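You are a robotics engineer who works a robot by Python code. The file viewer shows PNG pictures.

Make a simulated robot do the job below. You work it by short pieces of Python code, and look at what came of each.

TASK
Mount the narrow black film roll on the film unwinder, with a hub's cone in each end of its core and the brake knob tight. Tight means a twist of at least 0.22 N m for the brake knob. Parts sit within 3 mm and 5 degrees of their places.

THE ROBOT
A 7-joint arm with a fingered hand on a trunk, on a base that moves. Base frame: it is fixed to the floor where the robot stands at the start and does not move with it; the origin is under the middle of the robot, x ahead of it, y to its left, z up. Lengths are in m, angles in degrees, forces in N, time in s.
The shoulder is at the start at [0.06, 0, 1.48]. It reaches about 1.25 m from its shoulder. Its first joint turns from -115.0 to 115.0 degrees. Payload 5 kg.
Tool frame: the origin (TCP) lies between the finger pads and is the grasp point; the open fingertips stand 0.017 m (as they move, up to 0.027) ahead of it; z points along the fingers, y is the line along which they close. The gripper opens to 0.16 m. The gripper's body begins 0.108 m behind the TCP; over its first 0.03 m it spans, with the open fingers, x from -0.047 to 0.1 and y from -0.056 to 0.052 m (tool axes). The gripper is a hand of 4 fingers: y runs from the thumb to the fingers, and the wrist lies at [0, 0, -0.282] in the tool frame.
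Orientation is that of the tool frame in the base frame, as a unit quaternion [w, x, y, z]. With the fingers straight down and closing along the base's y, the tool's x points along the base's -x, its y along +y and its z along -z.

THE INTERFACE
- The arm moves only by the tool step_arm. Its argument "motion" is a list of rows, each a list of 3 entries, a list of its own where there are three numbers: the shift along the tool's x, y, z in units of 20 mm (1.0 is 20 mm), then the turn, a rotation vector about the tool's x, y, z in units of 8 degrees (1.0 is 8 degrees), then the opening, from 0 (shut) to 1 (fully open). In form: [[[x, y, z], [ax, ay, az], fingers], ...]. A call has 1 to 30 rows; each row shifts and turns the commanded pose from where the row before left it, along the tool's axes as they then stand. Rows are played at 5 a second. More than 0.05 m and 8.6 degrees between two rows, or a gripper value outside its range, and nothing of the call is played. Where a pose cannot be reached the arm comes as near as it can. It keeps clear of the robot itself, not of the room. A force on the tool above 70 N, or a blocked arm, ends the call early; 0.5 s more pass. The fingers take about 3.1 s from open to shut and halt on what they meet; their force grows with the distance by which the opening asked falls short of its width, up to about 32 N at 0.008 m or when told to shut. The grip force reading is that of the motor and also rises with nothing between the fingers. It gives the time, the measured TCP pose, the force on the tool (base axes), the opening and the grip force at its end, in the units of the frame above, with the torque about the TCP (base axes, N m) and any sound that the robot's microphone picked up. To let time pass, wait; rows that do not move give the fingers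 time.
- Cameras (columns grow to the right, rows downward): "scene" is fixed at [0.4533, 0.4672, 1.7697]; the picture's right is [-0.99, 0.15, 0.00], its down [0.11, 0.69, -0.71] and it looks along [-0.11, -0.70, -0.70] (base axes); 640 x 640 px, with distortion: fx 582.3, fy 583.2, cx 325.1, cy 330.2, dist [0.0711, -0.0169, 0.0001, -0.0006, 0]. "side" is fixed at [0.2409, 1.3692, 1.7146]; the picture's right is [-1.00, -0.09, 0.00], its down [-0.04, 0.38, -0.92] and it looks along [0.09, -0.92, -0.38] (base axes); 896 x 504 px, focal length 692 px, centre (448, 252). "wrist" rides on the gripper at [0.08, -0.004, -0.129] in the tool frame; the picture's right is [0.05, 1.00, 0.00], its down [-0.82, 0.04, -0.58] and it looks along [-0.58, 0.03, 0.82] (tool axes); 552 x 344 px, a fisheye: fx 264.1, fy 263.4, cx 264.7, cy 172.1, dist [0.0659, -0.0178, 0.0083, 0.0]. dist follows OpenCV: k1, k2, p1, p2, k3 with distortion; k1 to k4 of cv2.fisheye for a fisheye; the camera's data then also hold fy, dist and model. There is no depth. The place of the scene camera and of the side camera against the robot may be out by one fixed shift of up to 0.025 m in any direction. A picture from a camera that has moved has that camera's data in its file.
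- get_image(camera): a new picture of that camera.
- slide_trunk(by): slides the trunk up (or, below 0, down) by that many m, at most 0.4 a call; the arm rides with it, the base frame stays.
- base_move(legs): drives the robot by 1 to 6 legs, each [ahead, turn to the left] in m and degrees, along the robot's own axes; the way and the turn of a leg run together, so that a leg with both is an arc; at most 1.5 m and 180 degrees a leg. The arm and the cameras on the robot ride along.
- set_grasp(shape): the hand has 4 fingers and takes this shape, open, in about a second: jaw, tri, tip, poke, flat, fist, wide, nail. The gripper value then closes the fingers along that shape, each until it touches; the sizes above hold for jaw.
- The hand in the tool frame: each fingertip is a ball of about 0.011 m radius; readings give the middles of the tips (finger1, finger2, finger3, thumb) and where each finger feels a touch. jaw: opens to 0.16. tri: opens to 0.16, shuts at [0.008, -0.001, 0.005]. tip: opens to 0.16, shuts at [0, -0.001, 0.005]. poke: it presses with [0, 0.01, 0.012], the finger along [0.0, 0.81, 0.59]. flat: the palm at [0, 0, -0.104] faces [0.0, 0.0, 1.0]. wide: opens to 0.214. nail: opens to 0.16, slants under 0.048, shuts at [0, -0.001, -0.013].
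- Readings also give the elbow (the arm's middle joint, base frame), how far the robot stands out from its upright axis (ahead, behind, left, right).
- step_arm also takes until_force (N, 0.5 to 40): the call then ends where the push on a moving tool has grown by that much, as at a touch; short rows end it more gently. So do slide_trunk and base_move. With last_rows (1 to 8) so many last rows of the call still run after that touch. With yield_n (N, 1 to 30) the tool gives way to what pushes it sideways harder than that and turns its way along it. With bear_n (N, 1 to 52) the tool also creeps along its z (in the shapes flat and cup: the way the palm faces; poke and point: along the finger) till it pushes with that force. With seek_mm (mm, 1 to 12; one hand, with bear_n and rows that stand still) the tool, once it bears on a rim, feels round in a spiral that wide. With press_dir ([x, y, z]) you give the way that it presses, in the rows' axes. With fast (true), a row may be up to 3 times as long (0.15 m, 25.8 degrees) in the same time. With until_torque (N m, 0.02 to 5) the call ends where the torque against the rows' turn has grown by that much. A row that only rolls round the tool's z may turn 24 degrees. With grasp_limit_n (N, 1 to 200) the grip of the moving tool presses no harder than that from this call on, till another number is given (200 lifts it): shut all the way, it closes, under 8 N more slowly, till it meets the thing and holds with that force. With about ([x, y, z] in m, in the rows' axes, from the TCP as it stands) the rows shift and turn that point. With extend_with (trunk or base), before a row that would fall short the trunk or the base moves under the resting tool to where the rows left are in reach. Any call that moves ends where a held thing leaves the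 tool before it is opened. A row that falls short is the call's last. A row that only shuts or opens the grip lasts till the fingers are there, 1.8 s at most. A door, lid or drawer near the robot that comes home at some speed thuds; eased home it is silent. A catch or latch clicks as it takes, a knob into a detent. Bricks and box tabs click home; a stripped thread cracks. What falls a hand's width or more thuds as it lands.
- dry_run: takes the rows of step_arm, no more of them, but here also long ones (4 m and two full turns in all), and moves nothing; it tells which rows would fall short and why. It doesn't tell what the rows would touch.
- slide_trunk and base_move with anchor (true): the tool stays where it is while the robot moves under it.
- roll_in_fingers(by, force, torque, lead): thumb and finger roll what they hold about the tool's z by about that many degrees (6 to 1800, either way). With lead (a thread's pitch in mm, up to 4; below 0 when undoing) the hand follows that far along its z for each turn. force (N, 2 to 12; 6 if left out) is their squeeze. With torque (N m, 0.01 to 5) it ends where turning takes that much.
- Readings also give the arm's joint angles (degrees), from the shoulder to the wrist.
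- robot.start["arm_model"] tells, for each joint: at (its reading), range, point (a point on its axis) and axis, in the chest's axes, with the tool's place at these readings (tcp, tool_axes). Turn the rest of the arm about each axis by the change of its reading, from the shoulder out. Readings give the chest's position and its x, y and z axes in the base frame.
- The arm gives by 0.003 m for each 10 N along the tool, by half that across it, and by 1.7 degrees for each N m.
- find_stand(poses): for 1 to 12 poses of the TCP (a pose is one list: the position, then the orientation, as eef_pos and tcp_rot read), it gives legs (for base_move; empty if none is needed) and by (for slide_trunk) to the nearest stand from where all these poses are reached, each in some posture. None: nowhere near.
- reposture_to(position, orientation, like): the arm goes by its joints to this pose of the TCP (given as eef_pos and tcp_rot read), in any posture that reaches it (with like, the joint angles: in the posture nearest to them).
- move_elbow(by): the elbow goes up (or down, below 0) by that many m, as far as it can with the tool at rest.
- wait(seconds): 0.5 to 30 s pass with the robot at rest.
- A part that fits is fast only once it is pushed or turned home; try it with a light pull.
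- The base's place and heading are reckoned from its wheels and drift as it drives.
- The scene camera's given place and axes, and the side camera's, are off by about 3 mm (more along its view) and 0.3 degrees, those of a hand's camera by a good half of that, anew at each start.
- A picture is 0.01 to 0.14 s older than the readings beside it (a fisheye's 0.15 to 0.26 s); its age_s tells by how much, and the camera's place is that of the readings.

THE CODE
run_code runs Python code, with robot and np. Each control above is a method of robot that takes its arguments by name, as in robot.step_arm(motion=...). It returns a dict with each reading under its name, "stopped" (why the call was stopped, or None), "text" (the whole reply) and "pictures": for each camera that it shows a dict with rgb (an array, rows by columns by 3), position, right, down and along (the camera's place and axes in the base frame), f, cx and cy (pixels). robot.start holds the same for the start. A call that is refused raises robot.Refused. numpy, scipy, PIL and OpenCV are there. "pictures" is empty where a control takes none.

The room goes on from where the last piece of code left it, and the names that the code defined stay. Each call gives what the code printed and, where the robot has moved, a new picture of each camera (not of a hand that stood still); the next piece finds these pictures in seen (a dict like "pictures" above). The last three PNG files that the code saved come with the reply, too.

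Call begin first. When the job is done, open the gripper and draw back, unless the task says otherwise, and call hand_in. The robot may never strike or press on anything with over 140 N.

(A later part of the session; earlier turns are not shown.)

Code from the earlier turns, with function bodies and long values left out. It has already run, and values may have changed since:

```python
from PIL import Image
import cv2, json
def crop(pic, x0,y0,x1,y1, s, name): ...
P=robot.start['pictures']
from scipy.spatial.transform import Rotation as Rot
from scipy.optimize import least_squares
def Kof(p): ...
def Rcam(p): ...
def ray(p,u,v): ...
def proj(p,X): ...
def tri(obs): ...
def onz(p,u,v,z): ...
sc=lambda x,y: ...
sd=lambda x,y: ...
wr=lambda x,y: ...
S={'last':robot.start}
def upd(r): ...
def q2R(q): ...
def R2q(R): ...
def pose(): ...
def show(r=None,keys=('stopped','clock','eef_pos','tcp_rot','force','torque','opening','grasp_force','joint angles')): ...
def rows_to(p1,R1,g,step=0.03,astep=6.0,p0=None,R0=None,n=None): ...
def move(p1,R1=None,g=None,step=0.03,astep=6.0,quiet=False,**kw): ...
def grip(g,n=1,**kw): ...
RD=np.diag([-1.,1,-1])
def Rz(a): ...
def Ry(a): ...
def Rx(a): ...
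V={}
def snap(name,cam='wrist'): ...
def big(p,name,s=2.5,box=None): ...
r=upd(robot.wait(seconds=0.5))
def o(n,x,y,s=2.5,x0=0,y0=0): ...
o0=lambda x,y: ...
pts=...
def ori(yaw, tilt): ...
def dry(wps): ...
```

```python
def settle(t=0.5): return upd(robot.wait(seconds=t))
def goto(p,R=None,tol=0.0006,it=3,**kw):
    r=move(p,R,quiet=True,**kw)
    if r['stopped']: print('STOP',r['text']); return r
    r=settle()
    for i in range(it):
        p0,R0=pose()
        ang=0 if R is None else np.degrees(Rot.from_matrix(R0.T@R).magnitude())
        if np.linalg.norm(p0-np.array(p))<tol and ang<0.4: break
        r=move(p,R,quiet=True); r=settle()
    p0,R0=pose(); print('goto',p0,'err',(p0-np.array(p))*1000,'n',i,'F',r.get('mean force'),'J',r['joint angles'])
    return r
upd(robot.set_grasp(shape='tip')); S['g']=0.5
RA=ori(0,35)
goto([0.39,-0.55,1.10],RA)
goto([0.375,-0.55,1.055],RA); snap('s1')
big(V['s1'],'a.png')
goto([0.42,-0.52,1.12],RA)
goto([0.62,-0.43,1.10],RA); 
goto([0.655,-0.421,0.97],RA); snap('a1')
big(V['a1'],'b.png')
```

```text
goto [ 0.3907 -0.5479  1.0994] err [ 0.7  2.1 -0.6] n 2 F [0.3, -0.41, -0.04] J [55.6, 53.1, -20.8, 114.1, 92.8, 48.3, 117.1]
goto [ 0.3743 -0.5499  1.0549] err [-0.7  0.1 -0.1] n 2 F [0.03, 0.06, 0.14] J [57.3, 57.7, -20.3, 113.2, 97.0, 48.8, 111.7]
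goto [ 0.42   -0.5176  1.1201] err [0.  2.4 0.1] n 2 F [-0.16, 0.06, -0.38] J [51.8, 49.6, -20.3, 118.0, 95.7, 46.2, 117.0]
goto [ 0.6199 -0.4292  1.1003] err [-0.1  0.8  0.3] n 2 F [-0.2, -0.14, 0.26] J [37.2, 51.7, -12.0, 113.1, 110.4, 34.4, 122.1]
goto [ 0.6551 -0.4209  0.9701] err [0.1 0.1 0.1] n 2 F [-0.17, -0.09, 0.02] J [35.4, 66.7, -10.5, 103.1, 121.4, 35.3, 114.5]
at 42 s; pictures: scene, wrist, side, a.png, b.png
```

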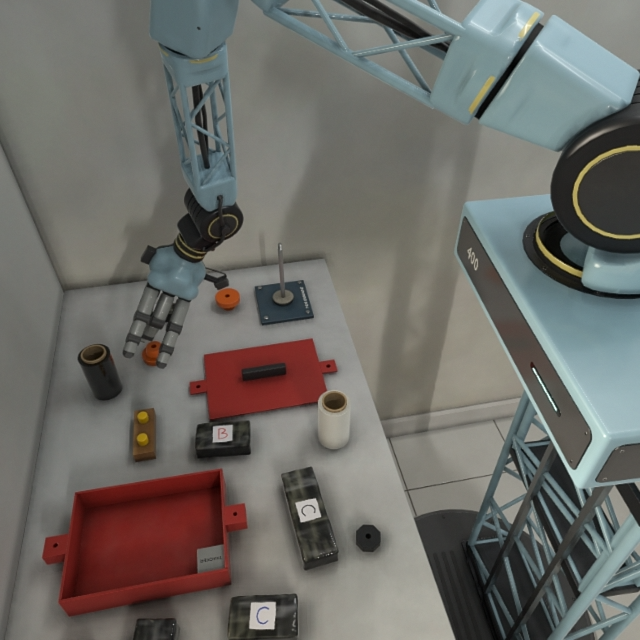

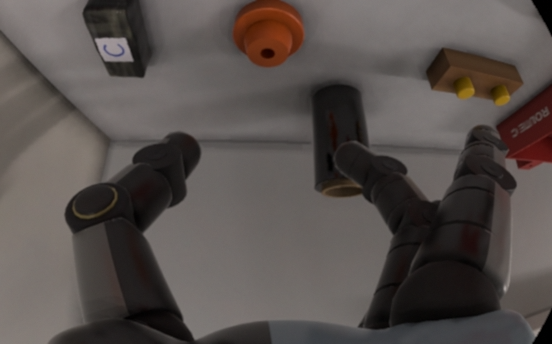

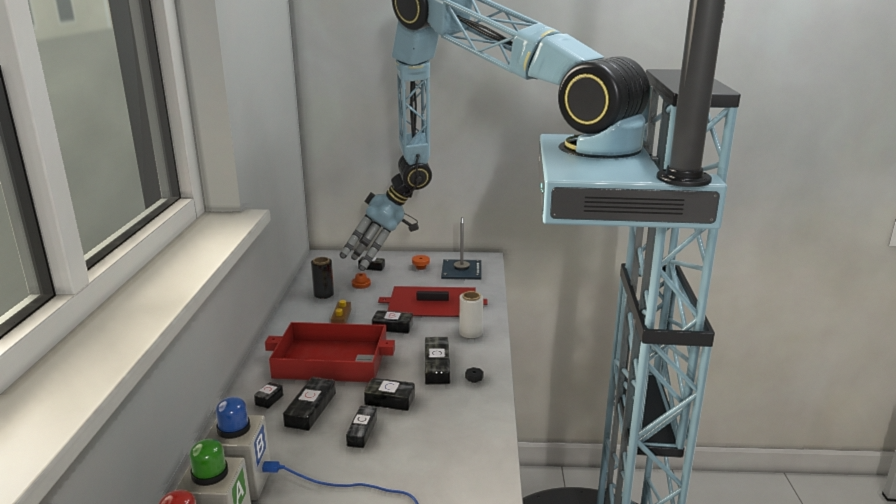

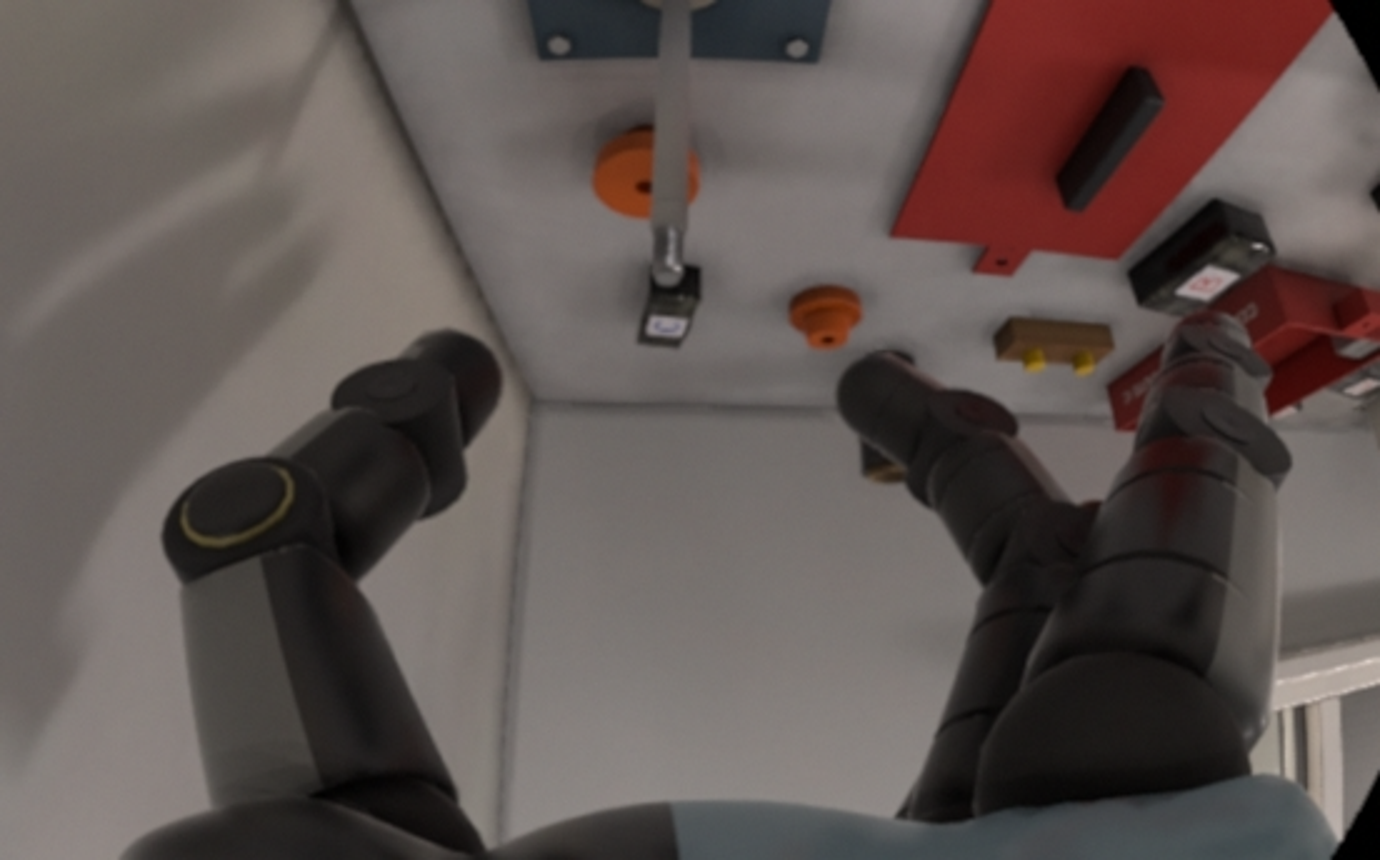

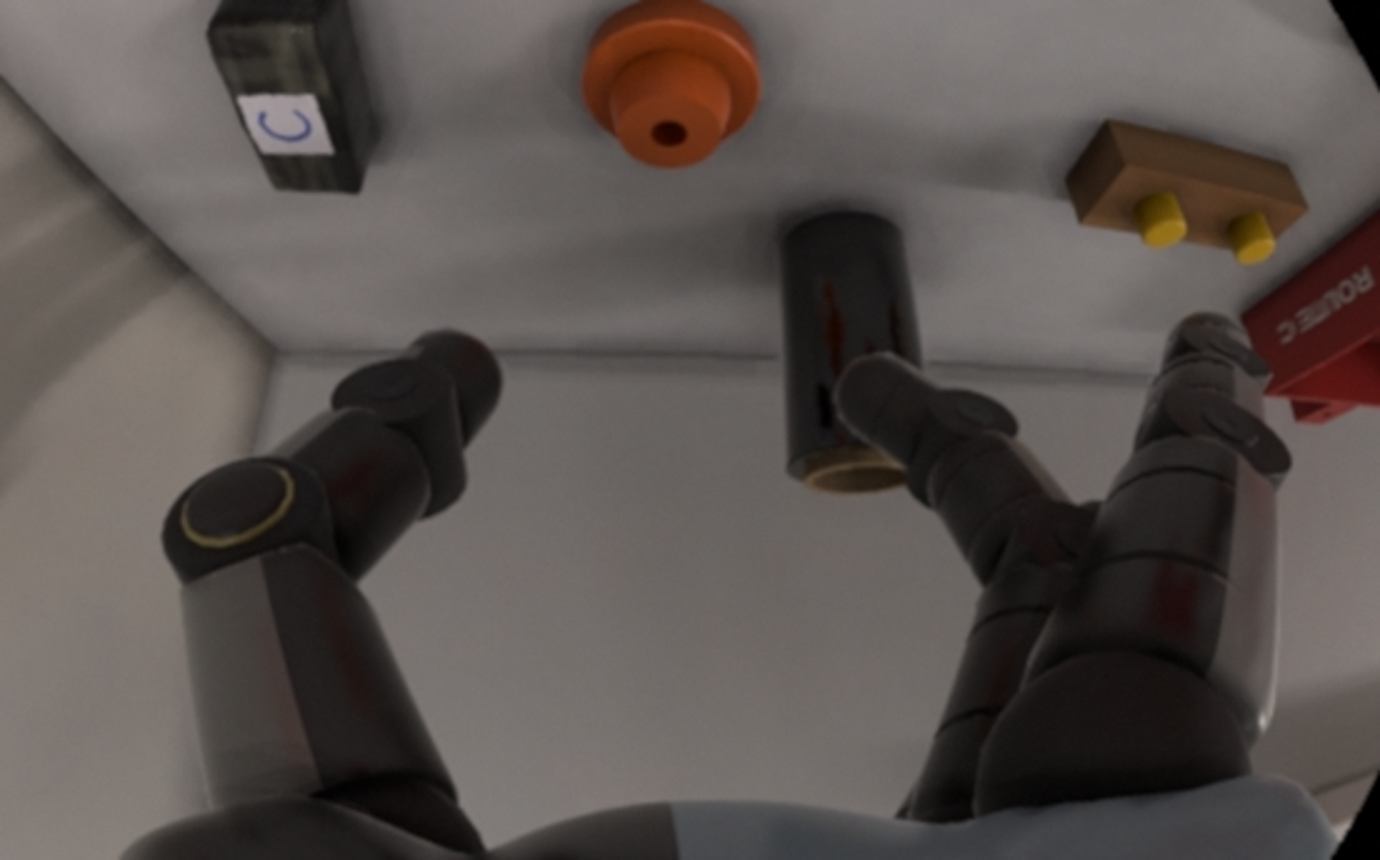

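```python
big(V['a1'],'a.png',10,(220,0,320,80))
big(V['s1'],'b.png',8,(220,0,320,130))
print(tri([o0(535,692),o('w2',777,607),o('w3',761,493),o('a1',668,132),o('s1',827,340)]))
```

```text
(array([ 0.6579, -0.4222,  0.8829]), [0.0015, 0.0006, 0.0003, 0.0002, 0.0019])
at 42 s; pictures: a.png, b.png
```

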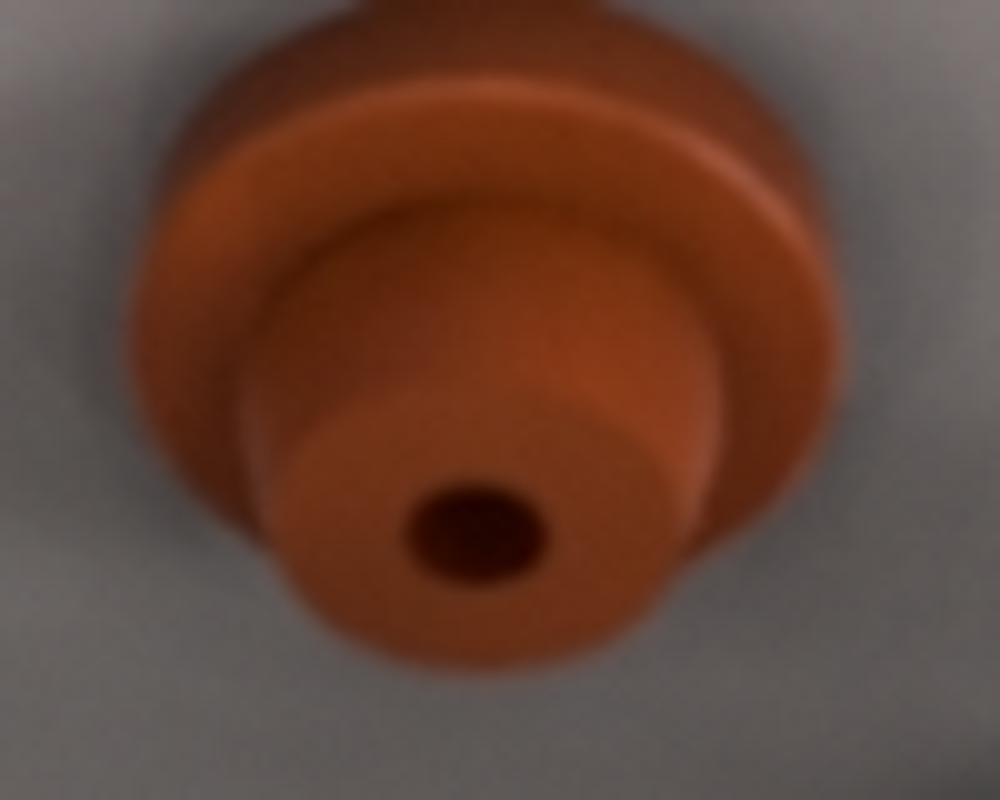

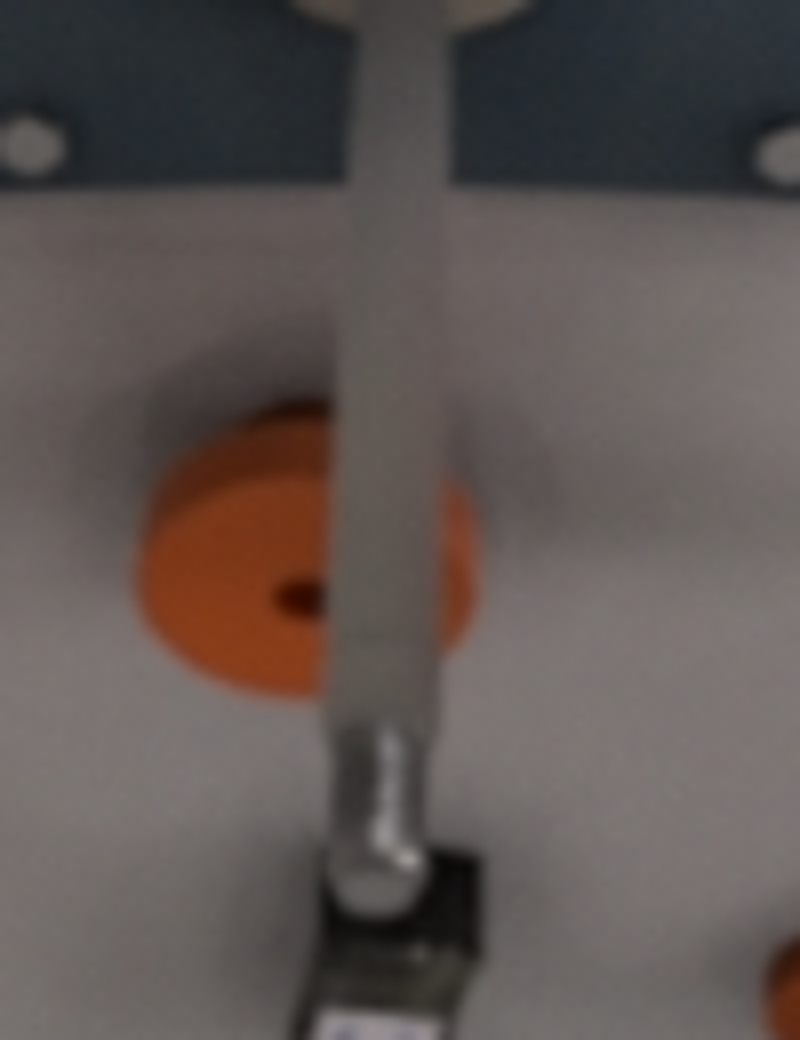

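```python
r=goto([0.655,-0.421,0.915],RA); snap('a2'); print(r['fingertips'])
big(V['a2'],'a.png',8,(200,20,340,150))
```

```text
goto [ 0.6547 -0.4213  0.9149] err [-0.3 -0.3 -0.1] n 2 F [-0.14, -0.14, 0.37] J [35.6, 72.7, -10.4, 99.0, 124.1, 36.8, 111.9]
[[0.0304, 0.1251, -0.0151], [-0.0001, 0.0508, 0.0064], [-0.0296, 0.1221, -0.0116], [0.0, -0.0518, 0.0044]]
at 46 s; pictures: scene, wrist, side, a.png
```

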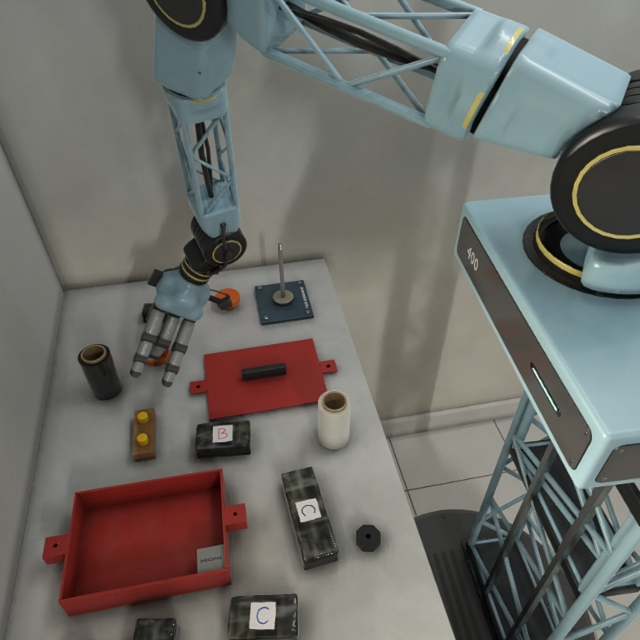

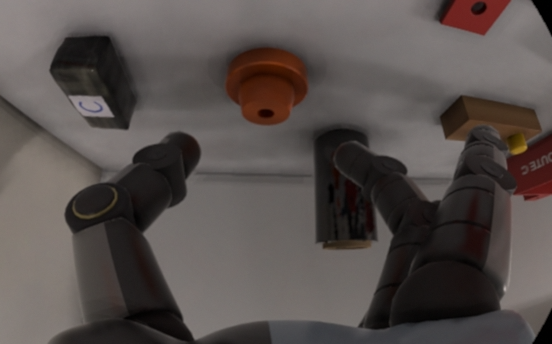

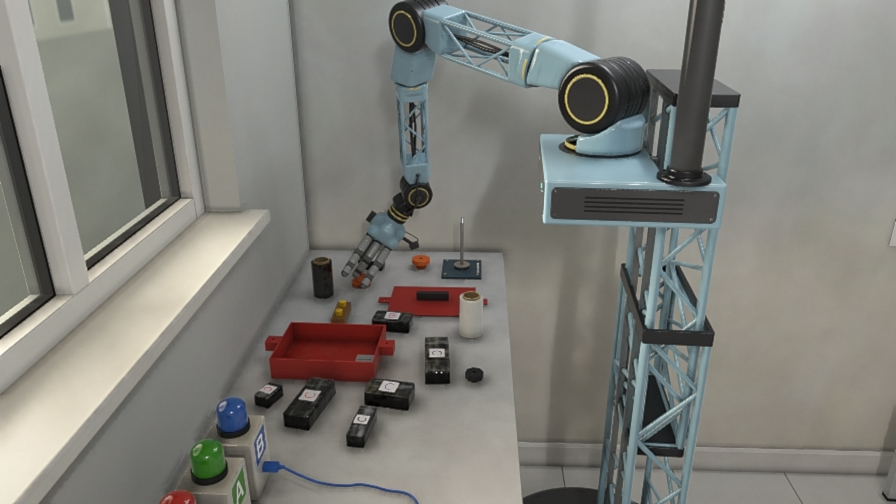

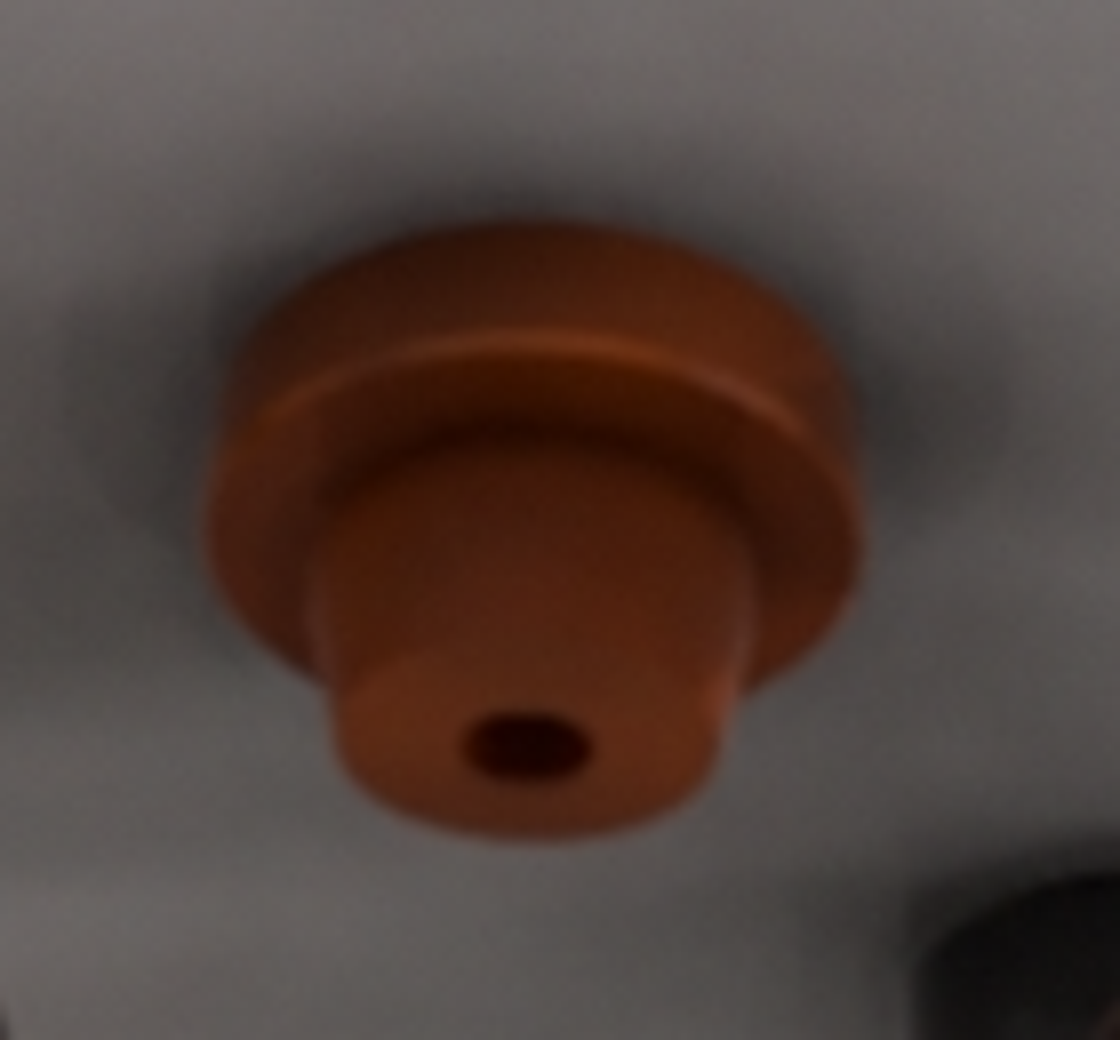

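```python
from PIL import ImageDraw
def blob(p,u,v,rad=6):
    im=p['rgb'][...,0].astype(float); 
    for _ in range(3):
        y,x=np.mgrid[0:im.shape[0],0:im.shape[1]]
        m=((x-u)**2+(y-v)**2)<=rad**2
        ring=((x-u)**2+(y-v)**2<=(rad+1.5)**2)&~m
        bg=np.median(im[ring]); lo=im[m].min()
        w=np.clip((bg-im)/(bg-lo)-0.25,0,0.5)*m
        u,v=(w*x).sum()/w.sum(),(w*y).sum()/w.sum()
    return u,v
obsA=[]
for ob,rad in [(o0(535,692),2.5),(o('w2',777,607),3),(o('w3',761,493),3.5),(o('a1',668,132),10),(o('s1',827,340),3),(o('a2',528,746,8,200,20),11)]:
    u,v=blob(*ob,rad); print(np.round([u-ob[1],v-ob[2]],2)); obsA.append((ob[0],u,v))
print(tri(obsA)); print(tri([obsA[3],obsA[5]]))
def circ(c,r,n=72,ax=np.eye(3)):
    a=np.linspace(0,2*np.pi,n); return np.array(c)+r*(np.outer(np.cos(a),ax[:,0])+np.outer(np.sin(a),ax[:,1]))
def overlay(p,curves,name,s,box,gain=1.0):
    im=Image.fromarray(np.clip(p['rgb']*float(gain),0,255).astype(np.uint8)).crop(box).resize((int((box[2]-box[0])*s),int((box[3]-box[1])*s)),Image.BICUBIC); d=ImageDraw.Draw(im)
    for c in curves:
        q=(np.atleast_2d(proj(p,c))+.5-np.array(box[:2]))*s
        if len(q)>1: d.line([tuple(t) for t in q],fill=(0,255,0),width=1)
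        else: d.ellipse([q[0,0]-3,q[0,1]-3,q[0,0]+3,q[0,1]+3],outline=(0,255,255))
    if name: im.save(name)
    return im
def hubcurves(top,H=0.032,hf=0.012,rf=0.025,rb=0.017,rt=0.014,rh=0.0047,ax=np.eye(3)):
    top=np.array(top); z=ax[:,2]
    return [circ(top,rt,ax=ax),circ(top,rh,ax=ax),circ(top-z*(H-hf),rb,ax=ax),circ(top-z*(H-hf),rf,ax=ax),circ(top-z*H,rf,ax=ax)]
XA=tri(obsA)[0]
overlay(V['a2'],hubcurves(XA),'a.png',8,(200,20,340,150),1.6)
overlay(V['a1'],hubcurves(XA),'b.png',10,(220,0,320,80),1.6)
def ballcurve(p,c,r):
    d=c-p['position']; L=np.linalg.norm(d); d/=L; a=np.cross(d,[0,0,1.]); a/=np.linalg.norm(a); b=np.cross(d,a)
    return circ(c-d*r*r/L,r*np.sqrt(1-r*r/L/L),ax=np.array([a,b,d]).T)
t,R=V['a2']['tcp']
overlay(V['a2'],[ballcurve(V['a2'],t+R@np.array(f),0.011) for f in ([0,0.0505,0.0065],[0,-0.0525,0.004])],'c.png',5,(130,100,410,210),2)
```

```text
[-0.15  0.27]
[0.46 0.23]
[0.21 0.09]
[0.52 0.73]
[0.42 0.13]
[0.07 0.27]
(array([ 0.658 , -0.4218,  0.8833]), [0.0006, 0.0009, 0.0002, 0.0, 0.0014, 0.0004])
(array([ 0.6593, -0.4219,  0.882 ]), [0.0, 0.0])
at 46 s; pictures: a.png, b.png, c.png
```

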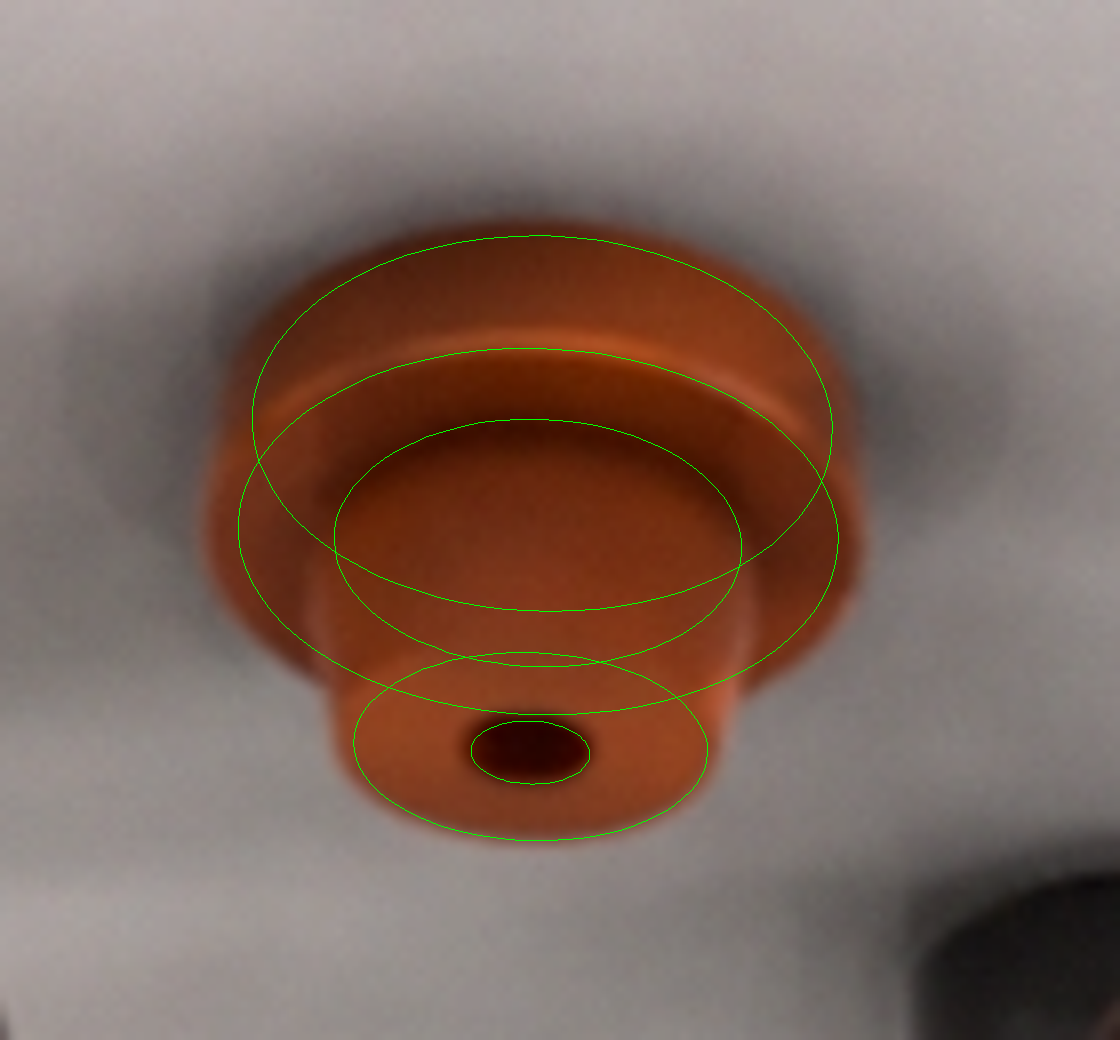

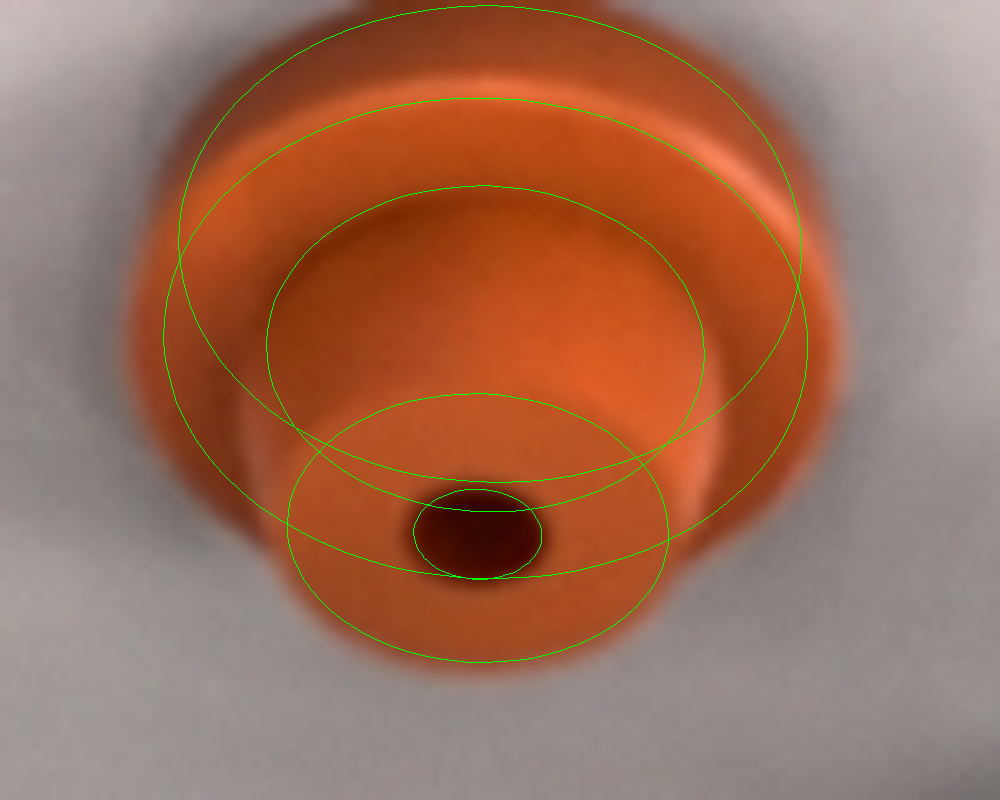

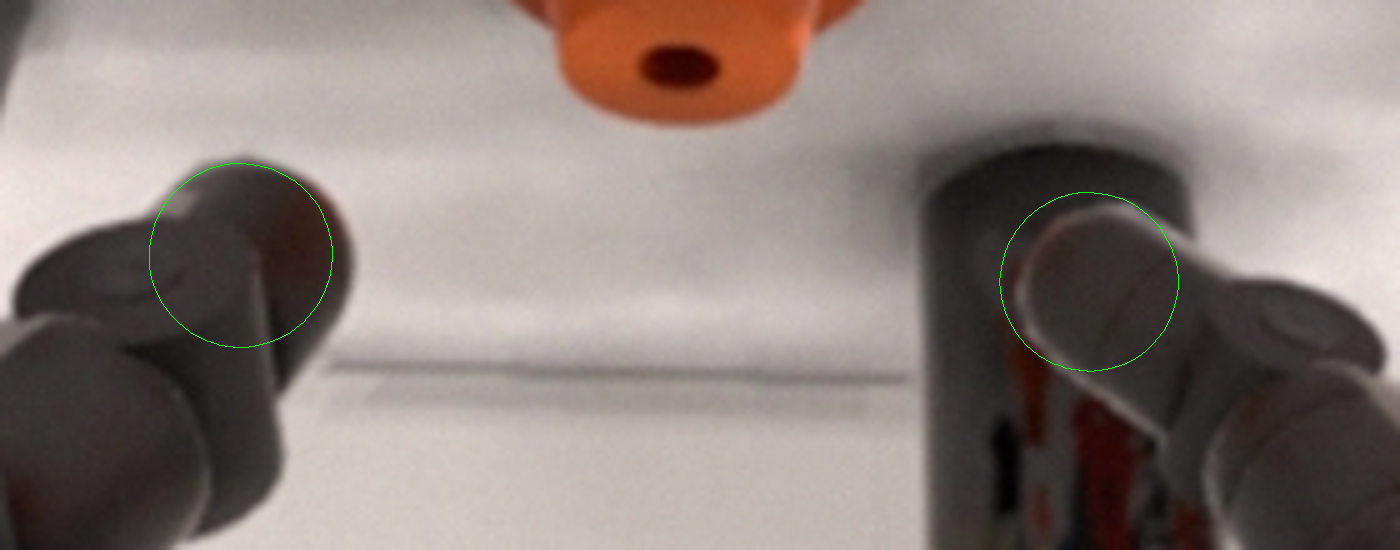

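```python
r=move([0.656,-0.4225,0.8805],RA,g=0.4,step=0.01,until_force=5)
r=goto([0.656,-0.4225,0.8805],RA); snap('a3')
big(V['a3'],'a.png',5,(130,70,410,210))
print(tri([obsA[3],obsA[5]]), proj(V['a3'],XA))
```

```text
move: stopped None pos [ 0.6573 -0.4239  0.8819] err mm [ 1.3 -1.4  1.4] ang 0.31 F [-0.2, 0.0, 1.0]
goto [ 0.6561 -0.4244  0.8803] err [ 0.1 -1.9 -0.2] n 2 F [0.06, -0.2, 0.18] J [35.7, 76.4, -10.2, 95.7, 125.0, 36.7, 111.8]
(array([ 0.6593, -0.4219,  0.882 ]), [0.0, 0.0]) [266.3937 164.4535]
at 51 s; pictures: scene, wrist, side, a.png
```

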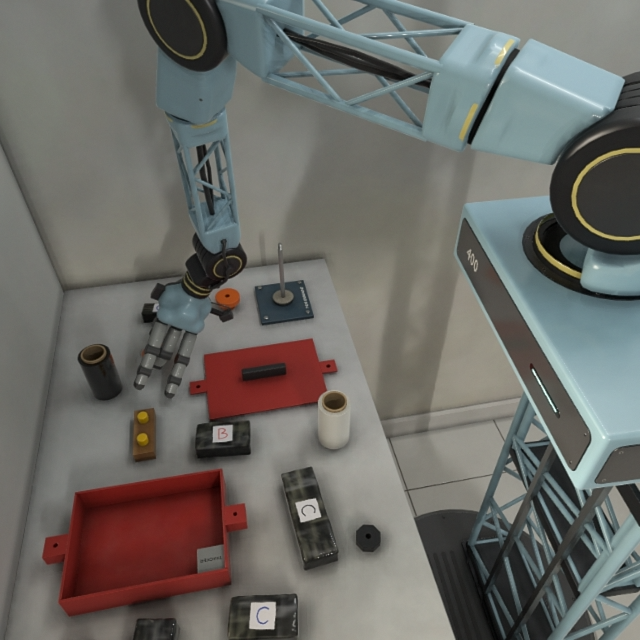

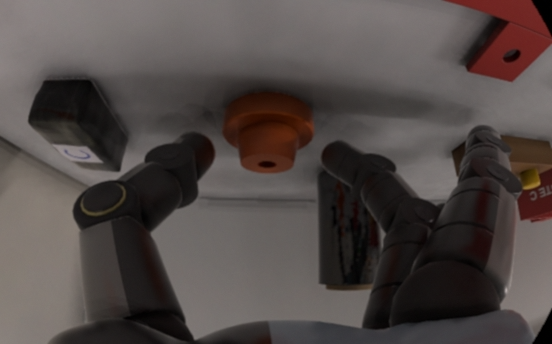

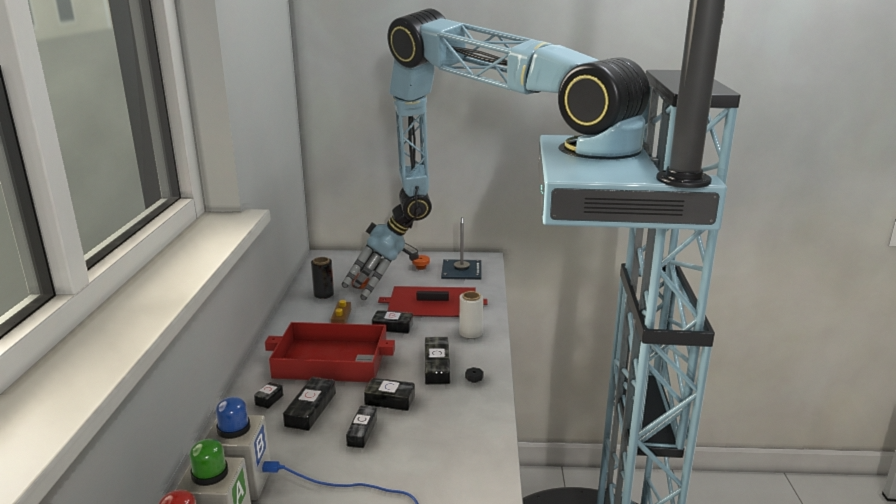

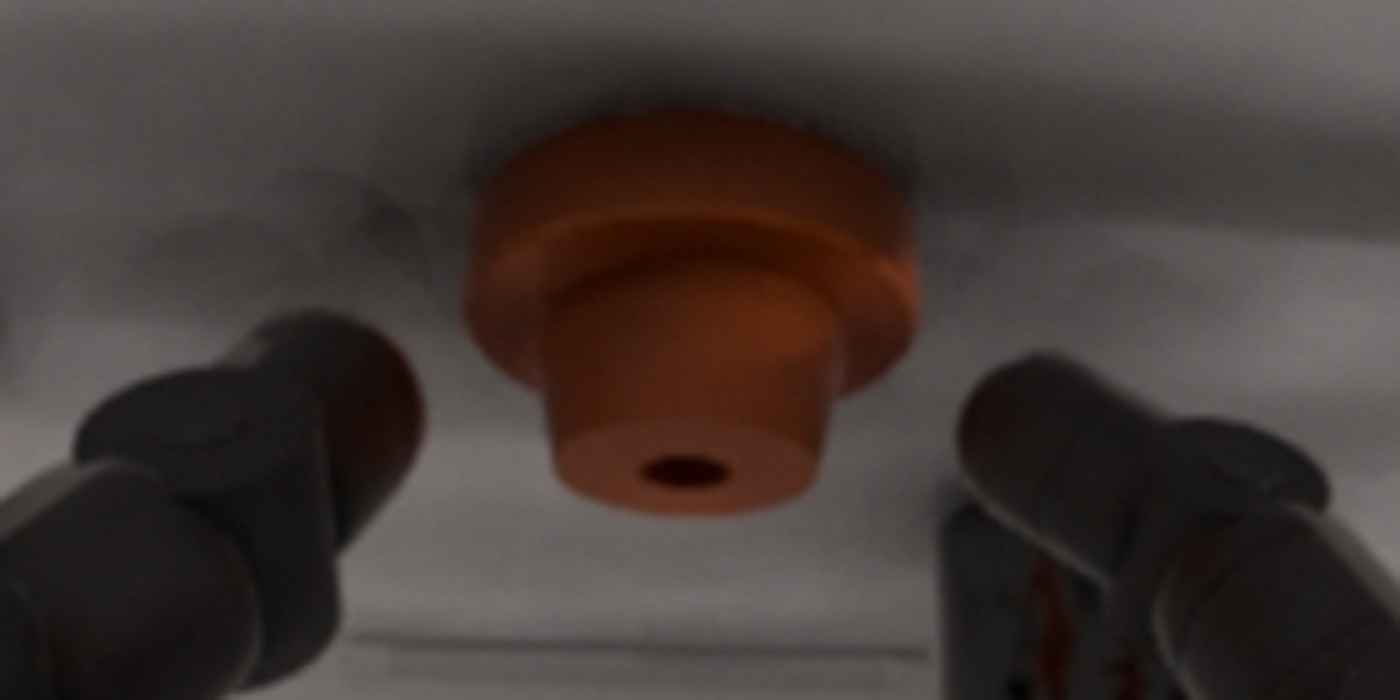

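```python
r=grip(0.0,3,grasp_limit_n=16); print(r['text'])
snap('a4')
p,R=pose()
r=move(p+[0,0,0.03],R,step=0.008); r=settle(); print(r['text'])
snap('a5')
overlay(V['a4'],[],'a.png',6,(180,70,360,210),1.8)
overlay(V['a5'],[],'b.png',6,(180,70,360,210),1.8)
```

```text
clock: 53.9
eef_pos: [0.656, -0.4244, 0.8807]
tcp_rot: [0.3, 0.002, 0.954, 0.0]
force: [0.1, -0.9, 2.0]
mean force: [0.02, 0.14, 0.33]
torque: [0.06, 0.01, 0.03]
opening: 0.031
grasp_force: 16.2
shape: tip
fingertips: [[0.0294, 0.1023, 0.0011], [0.0, 0.0291, 0.0069], [-0.0296, 0.1034, 0.0003], [0.0001, -0.0254, 0.0029]]
touch: [-, [0.0045, 0.0283, 0.0185], -, [0.0023, -0.0164, 0.0064]]
joint angles: [35.8, 76.4, -10.2, 95.7, 124.9, 36.7, 111.9]
elbow: [0.4557, -0.2962, 1.5552]
joints allow a turn about the tool's z of: [130.0, -220.0]
trunk travel left (down, up): [-0.835, 0.155]
robot x, y, heading: [0.0012, -0.0038, 0.3]
stands out: [0.698, 0.31, 0.35, 0.504]
chest position: [-0.0002, -0.0005, 1.478]
chest axes: [[1.0, 0.0, 0.0], [0.0, 1.0, 0.0001], [0.0, -0.0001, 1.0]]
move: stopped None pos [ 0.6549 -0.4222  0.9119] err mm [-1.1  2.2  1.2] ang 0.11 F [-0.3, -0.5, -1.0]
clock: 55.7
eef_pos: [0.655, -0.4224, 0.9116]
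tcp_rot: [0.3, 0.002, 0.954, -0.001]
force: [-0.3, -0.5, -0.5]
mean force: [-0.08, 0.47, -0.61]
torque: [-0.02, 0.01, -0.02]
opening: 0.0304
grasp_force: 16.2
shape: tip
fingertips: [[0.0302, 0.0987, 0.0033], [0.0, 0.0291, 0.0069], [-0.0304, 0.0967, 0.0035], [0.0008, -0.025, 0.0036]]
touch: [-, [0.0043, 0.0283, 0.0184], -, [0.0023, -0.0175, 0.0063]]
joint angles: [35.6, 73.1, -10.5, 98.5, 123.8, 36.5, 112.6]
elbow: [0.4532, -0.2923, 1.5852]
trunk travel left (down, up): [-0.835, 0.155]
robot x, y, heading: [0.0012, -0.0038, 0.3]
stands out: [0.699, 0.31, 0.35, 0.503]
chest position: [0.0012, -0.001, 1.4808]
chest axes: [[1.0, 0.0, -0.0001], [0.0, 1.0, 0.0002], [0.0001, -0.0002, 1.0]]
at 56 s; pictures: scene, wrist, side, a.png, b.png
```

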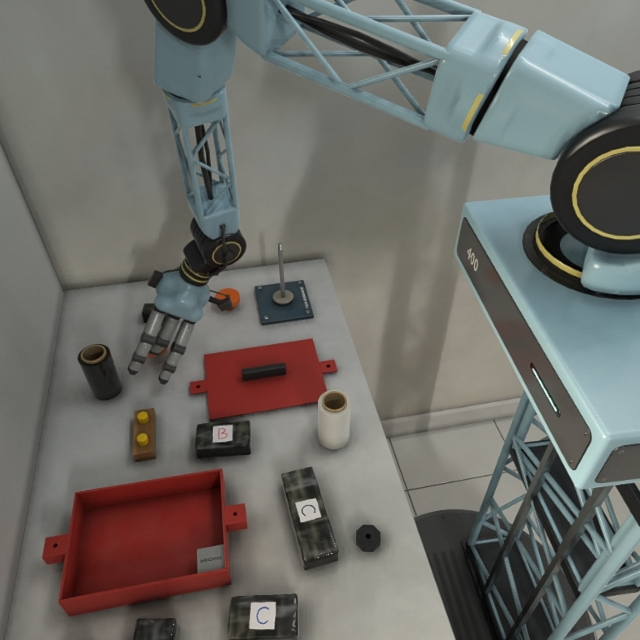

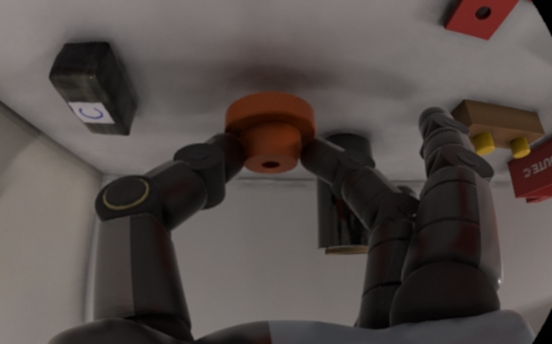

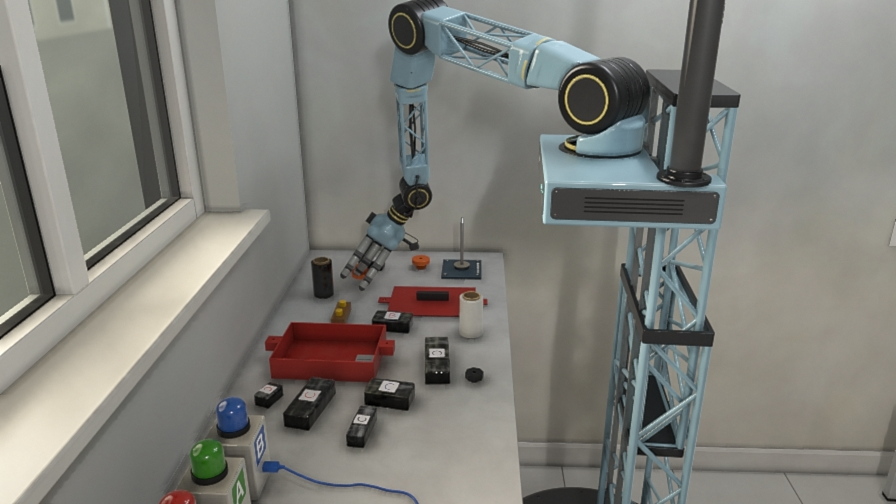

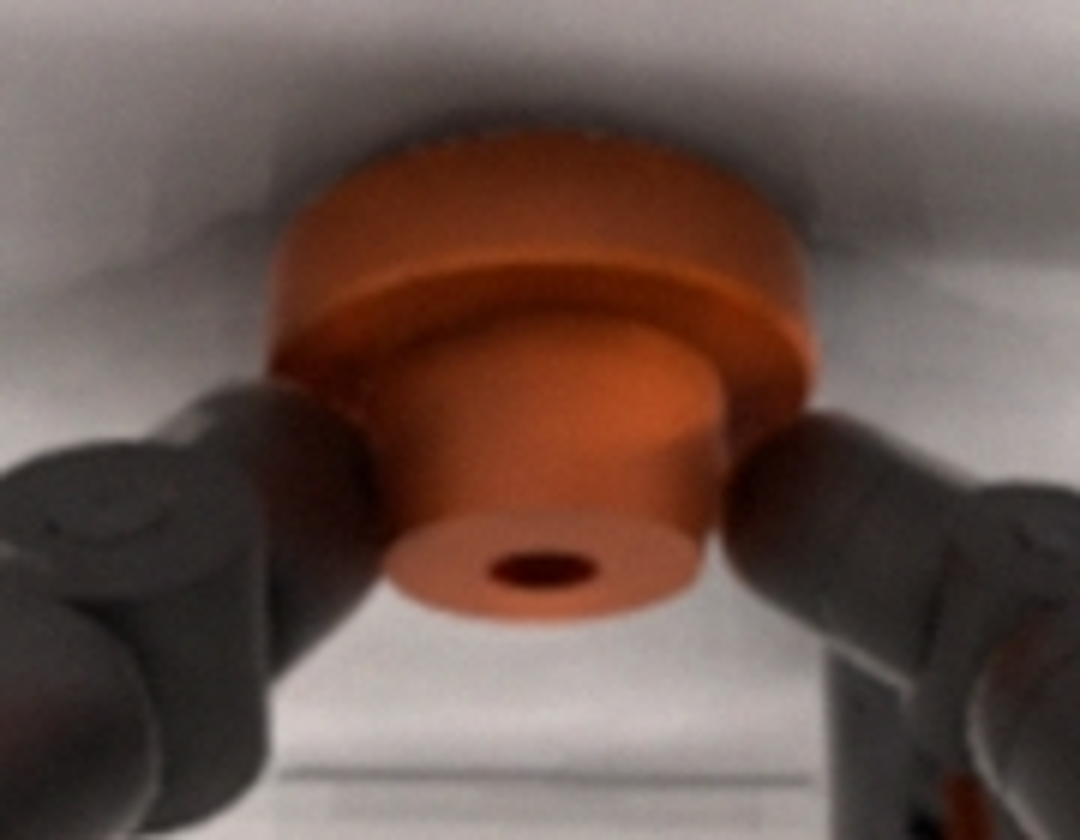

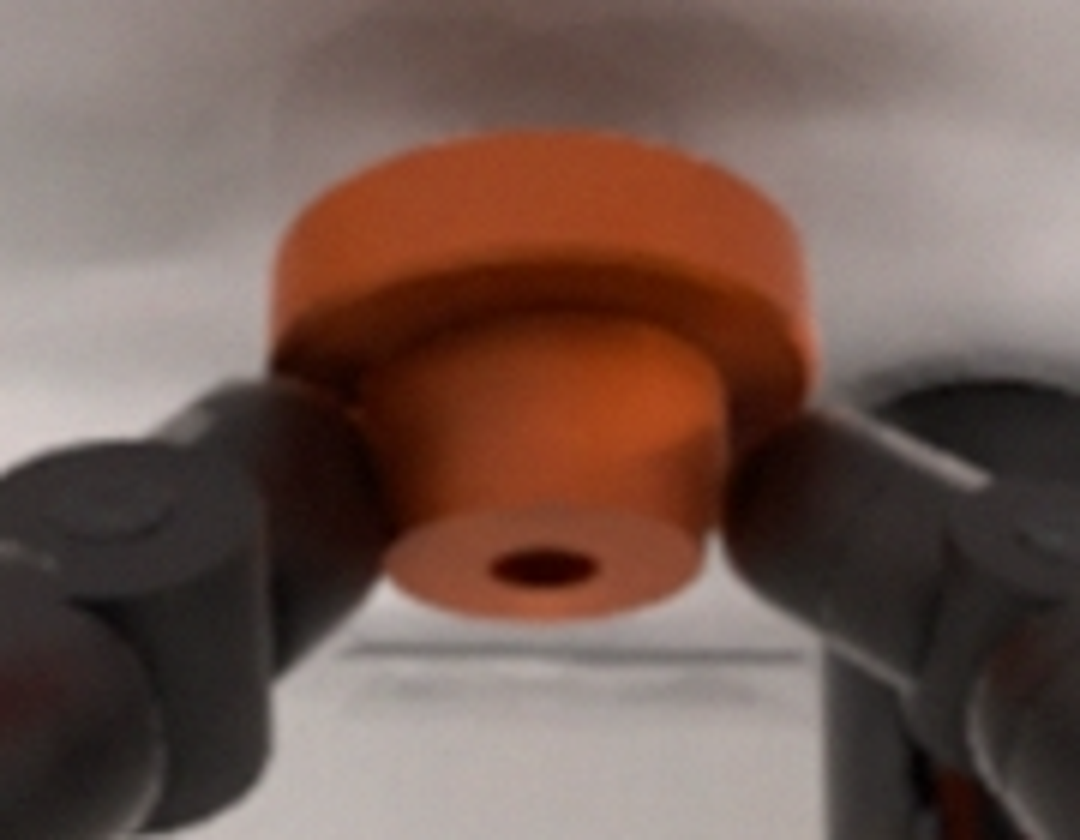

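```python
from scipy import ndimage as ndi
def orange_edge(p,seed,thr=0.5):
    im=p['rgb'].astype(float)
    red=im[...,0]-0.5*(im[...,1]+im[...,2])
    rat=red/(im[...,0]+8)
    lab,n=ndi.label(rat>0.33); m=ndi.binary_fill_holes(lab==lab[int(seed[1]),int(seed[0])])
    cs,_=cv2.findContours(m.astype(np.uint8),cv2.RETR_EXTERNAL,cv2.CHAIN_APPROX_NONE); c=max(cs,key=len)[:,0].astype(float)
    cs_=ndi.gaussian_filter1d(c,2.5,axis=0,mode='wrap'); t=np.gradient(cs_,axis=0); t/=np.linalg.norm(t,axis=1)[:,None]+1e-9
    nrm=np.stack([-t[:,1],t[:,0]],1)
    if ((cs_-cs_.mean(0))*nrm).sum()<0: nrm=-nrm
    s=np.linspace(-4,4,33); out=[]
    for q,nv in zip(cs_,nrm):
        xy=q+np.outer(s,nv)
        if xy[:,1].min()<0: continue
        v=ndi.map_coordinates(red,[xy[:,1],xy[:,0]],order=1)
        hi=v[2:7].mean(); lo=v[-4:].mean()
        if hi-lo<12: continue
        k=np.where((v[:-1]>=(hi+lo)/2)&(v[1:]<(hi+lo)/2))[0]
        if len(k)==0: continue
        k=k[-1]; f=(v[k]-(hi+lo)/2)/(v[k]-v[k+1]); out.append(q+nv*(s[k]+f*0.25))
    return np.array(out)
def sdist(poly,pts):
    h=cv2.convexHull((poly).astype(np.float32),returnPoints=False)[:,0]; a=poly[h]; b=np.roll(a,-1,0); e=b-a
    L=np.linalg.norm(e,axis=1); ok=L>1e-6; a,e,L=a[ok],e[ok],L[ok]
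    n=np.stack([e[:,1],-e[:,0]],1)/L[:,None]
    if ((a-a.mean(0))*n).sum()<0: n=-n
    return ((pts[:,None,:]-a[None])*n[None]).sum(2).max(1)
def axes_from(a,b): return Rot.from_rotvec(np.radians([a,b,0])).as_matrix()
def hub_res(p,E,top,ax,d):
    H,hf,rf,rb,rt,hc=d; z=ax[:,2]
    fl=np.vstack([proj(p,circ(top-z*(H-hf),rf,ax=ax)),proj(p,circ(top-z*H,rf,ax=ax))])
    co=np.vstack([proj(p,circ(top,rt,ax=ax)),proj(p,circ(top-z*hc,rb,ax=ax)),proj(p,circ(top-z*(H-hf),rb,ax=ax))])
    return np.minimum(sdist(fl,E),sdist(co,E))
E={n:orange_edge(V[n],s) for n,s in {'a1':(268,30),'a2':(266,90),'a3':(267,140),'a5':(270,135)}.items()}
Hh={n:np.array(blob(V[n],*s,r_)) for n,s,r_ in [('a1',(267.3,53),10),('a2',(265.5,112.8),11),('a3',(266.6,163.8),11),('a5',(270,164),11)]}
def f(x):
    res=[]
    for n in ('a1','a2','a3'):
        res+= [hub_res(V[n],E[n],x[:3],np.eye(3),x[3:]), 3*(proj(V[n],x[:3])-Hh[n])]
    return np.concatenate(res)
s=least_squares(f,[*XA,0.032,0.012,0.0275,0.018,0.0155,0.01],loss='soft_l1',f_scale=0.4,x_scale=0.001)
print(s.x,np.sqrt(np.mean(s.fun**2))); HD=s.x[3:]; XA=s.x[:3]
def hubc(top,ax,d=None):
    H,hf,rf,rb,rt,hc=HD if d is None else d; z=ax[:,2]
    return [circ(top,rt,ax=ax),circ(top,0.005,ax=ax),circ(top-z*hc,rb,ax=ax),circ(top-z*(H-hf),rb,ax=ax),circ(top-z*(H-hf),rf,ax=ax),circ(top-z*H,rf,ax=ax)]
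overlay(V['a3'],hubc(XA,np.eye(3)),'a.png',8,(200,80,340,190),1.8)
def fit_held(n,hole,seed=(270,135)):
    p=V[n]; e=orange_edge(p,seed); e=e[(e[:,1]<128)|((e[:,1]>163)&(e[:,0]>247)&(e[:,0]<294))]
    h=np.array(blob(p,*hole,11)); t,R=p['tcp']
    def g(x): return np.concatenate([hub_res(p,e,x[:3],axes_from(*x[3:]),HD),3*(proj(p,x[:3])-h)])
    s=least_squares(g,[*(t+[0.003,0.002,0.002]),0,0],loss='soft_l1',f_scale=0.4,x_scale=[.001]*3+[1,1])
    return s.x,np.sqrt(np.mean(s.fun**2))
x,e=fit_held('a5',(270,164)); t,R=V['a5']['tcp']; print(x,e,'rel',x[:3]-t, 'before',XA-V['a3']['tcp'][0])
overlay(V['a5'],hubc(x[:3],axes_from(*x[3:])),'b.png',8,(200,80,340,190),1.8)
```

```text
[ 0.6583 -0.4218  0.8828  0.0306  0.0121  0.0274  0.0186  0.0151  0.0186] 0.39439774583719767
[ 0.6555 -0.4187  0.9141 -2.1311 -0.9522] 0.179738153089918 rel [0.0005 0.0037 0.0025] before [0.0022 0.0026 0.0025]
at 56 s; pictures: a.png, b.png
```

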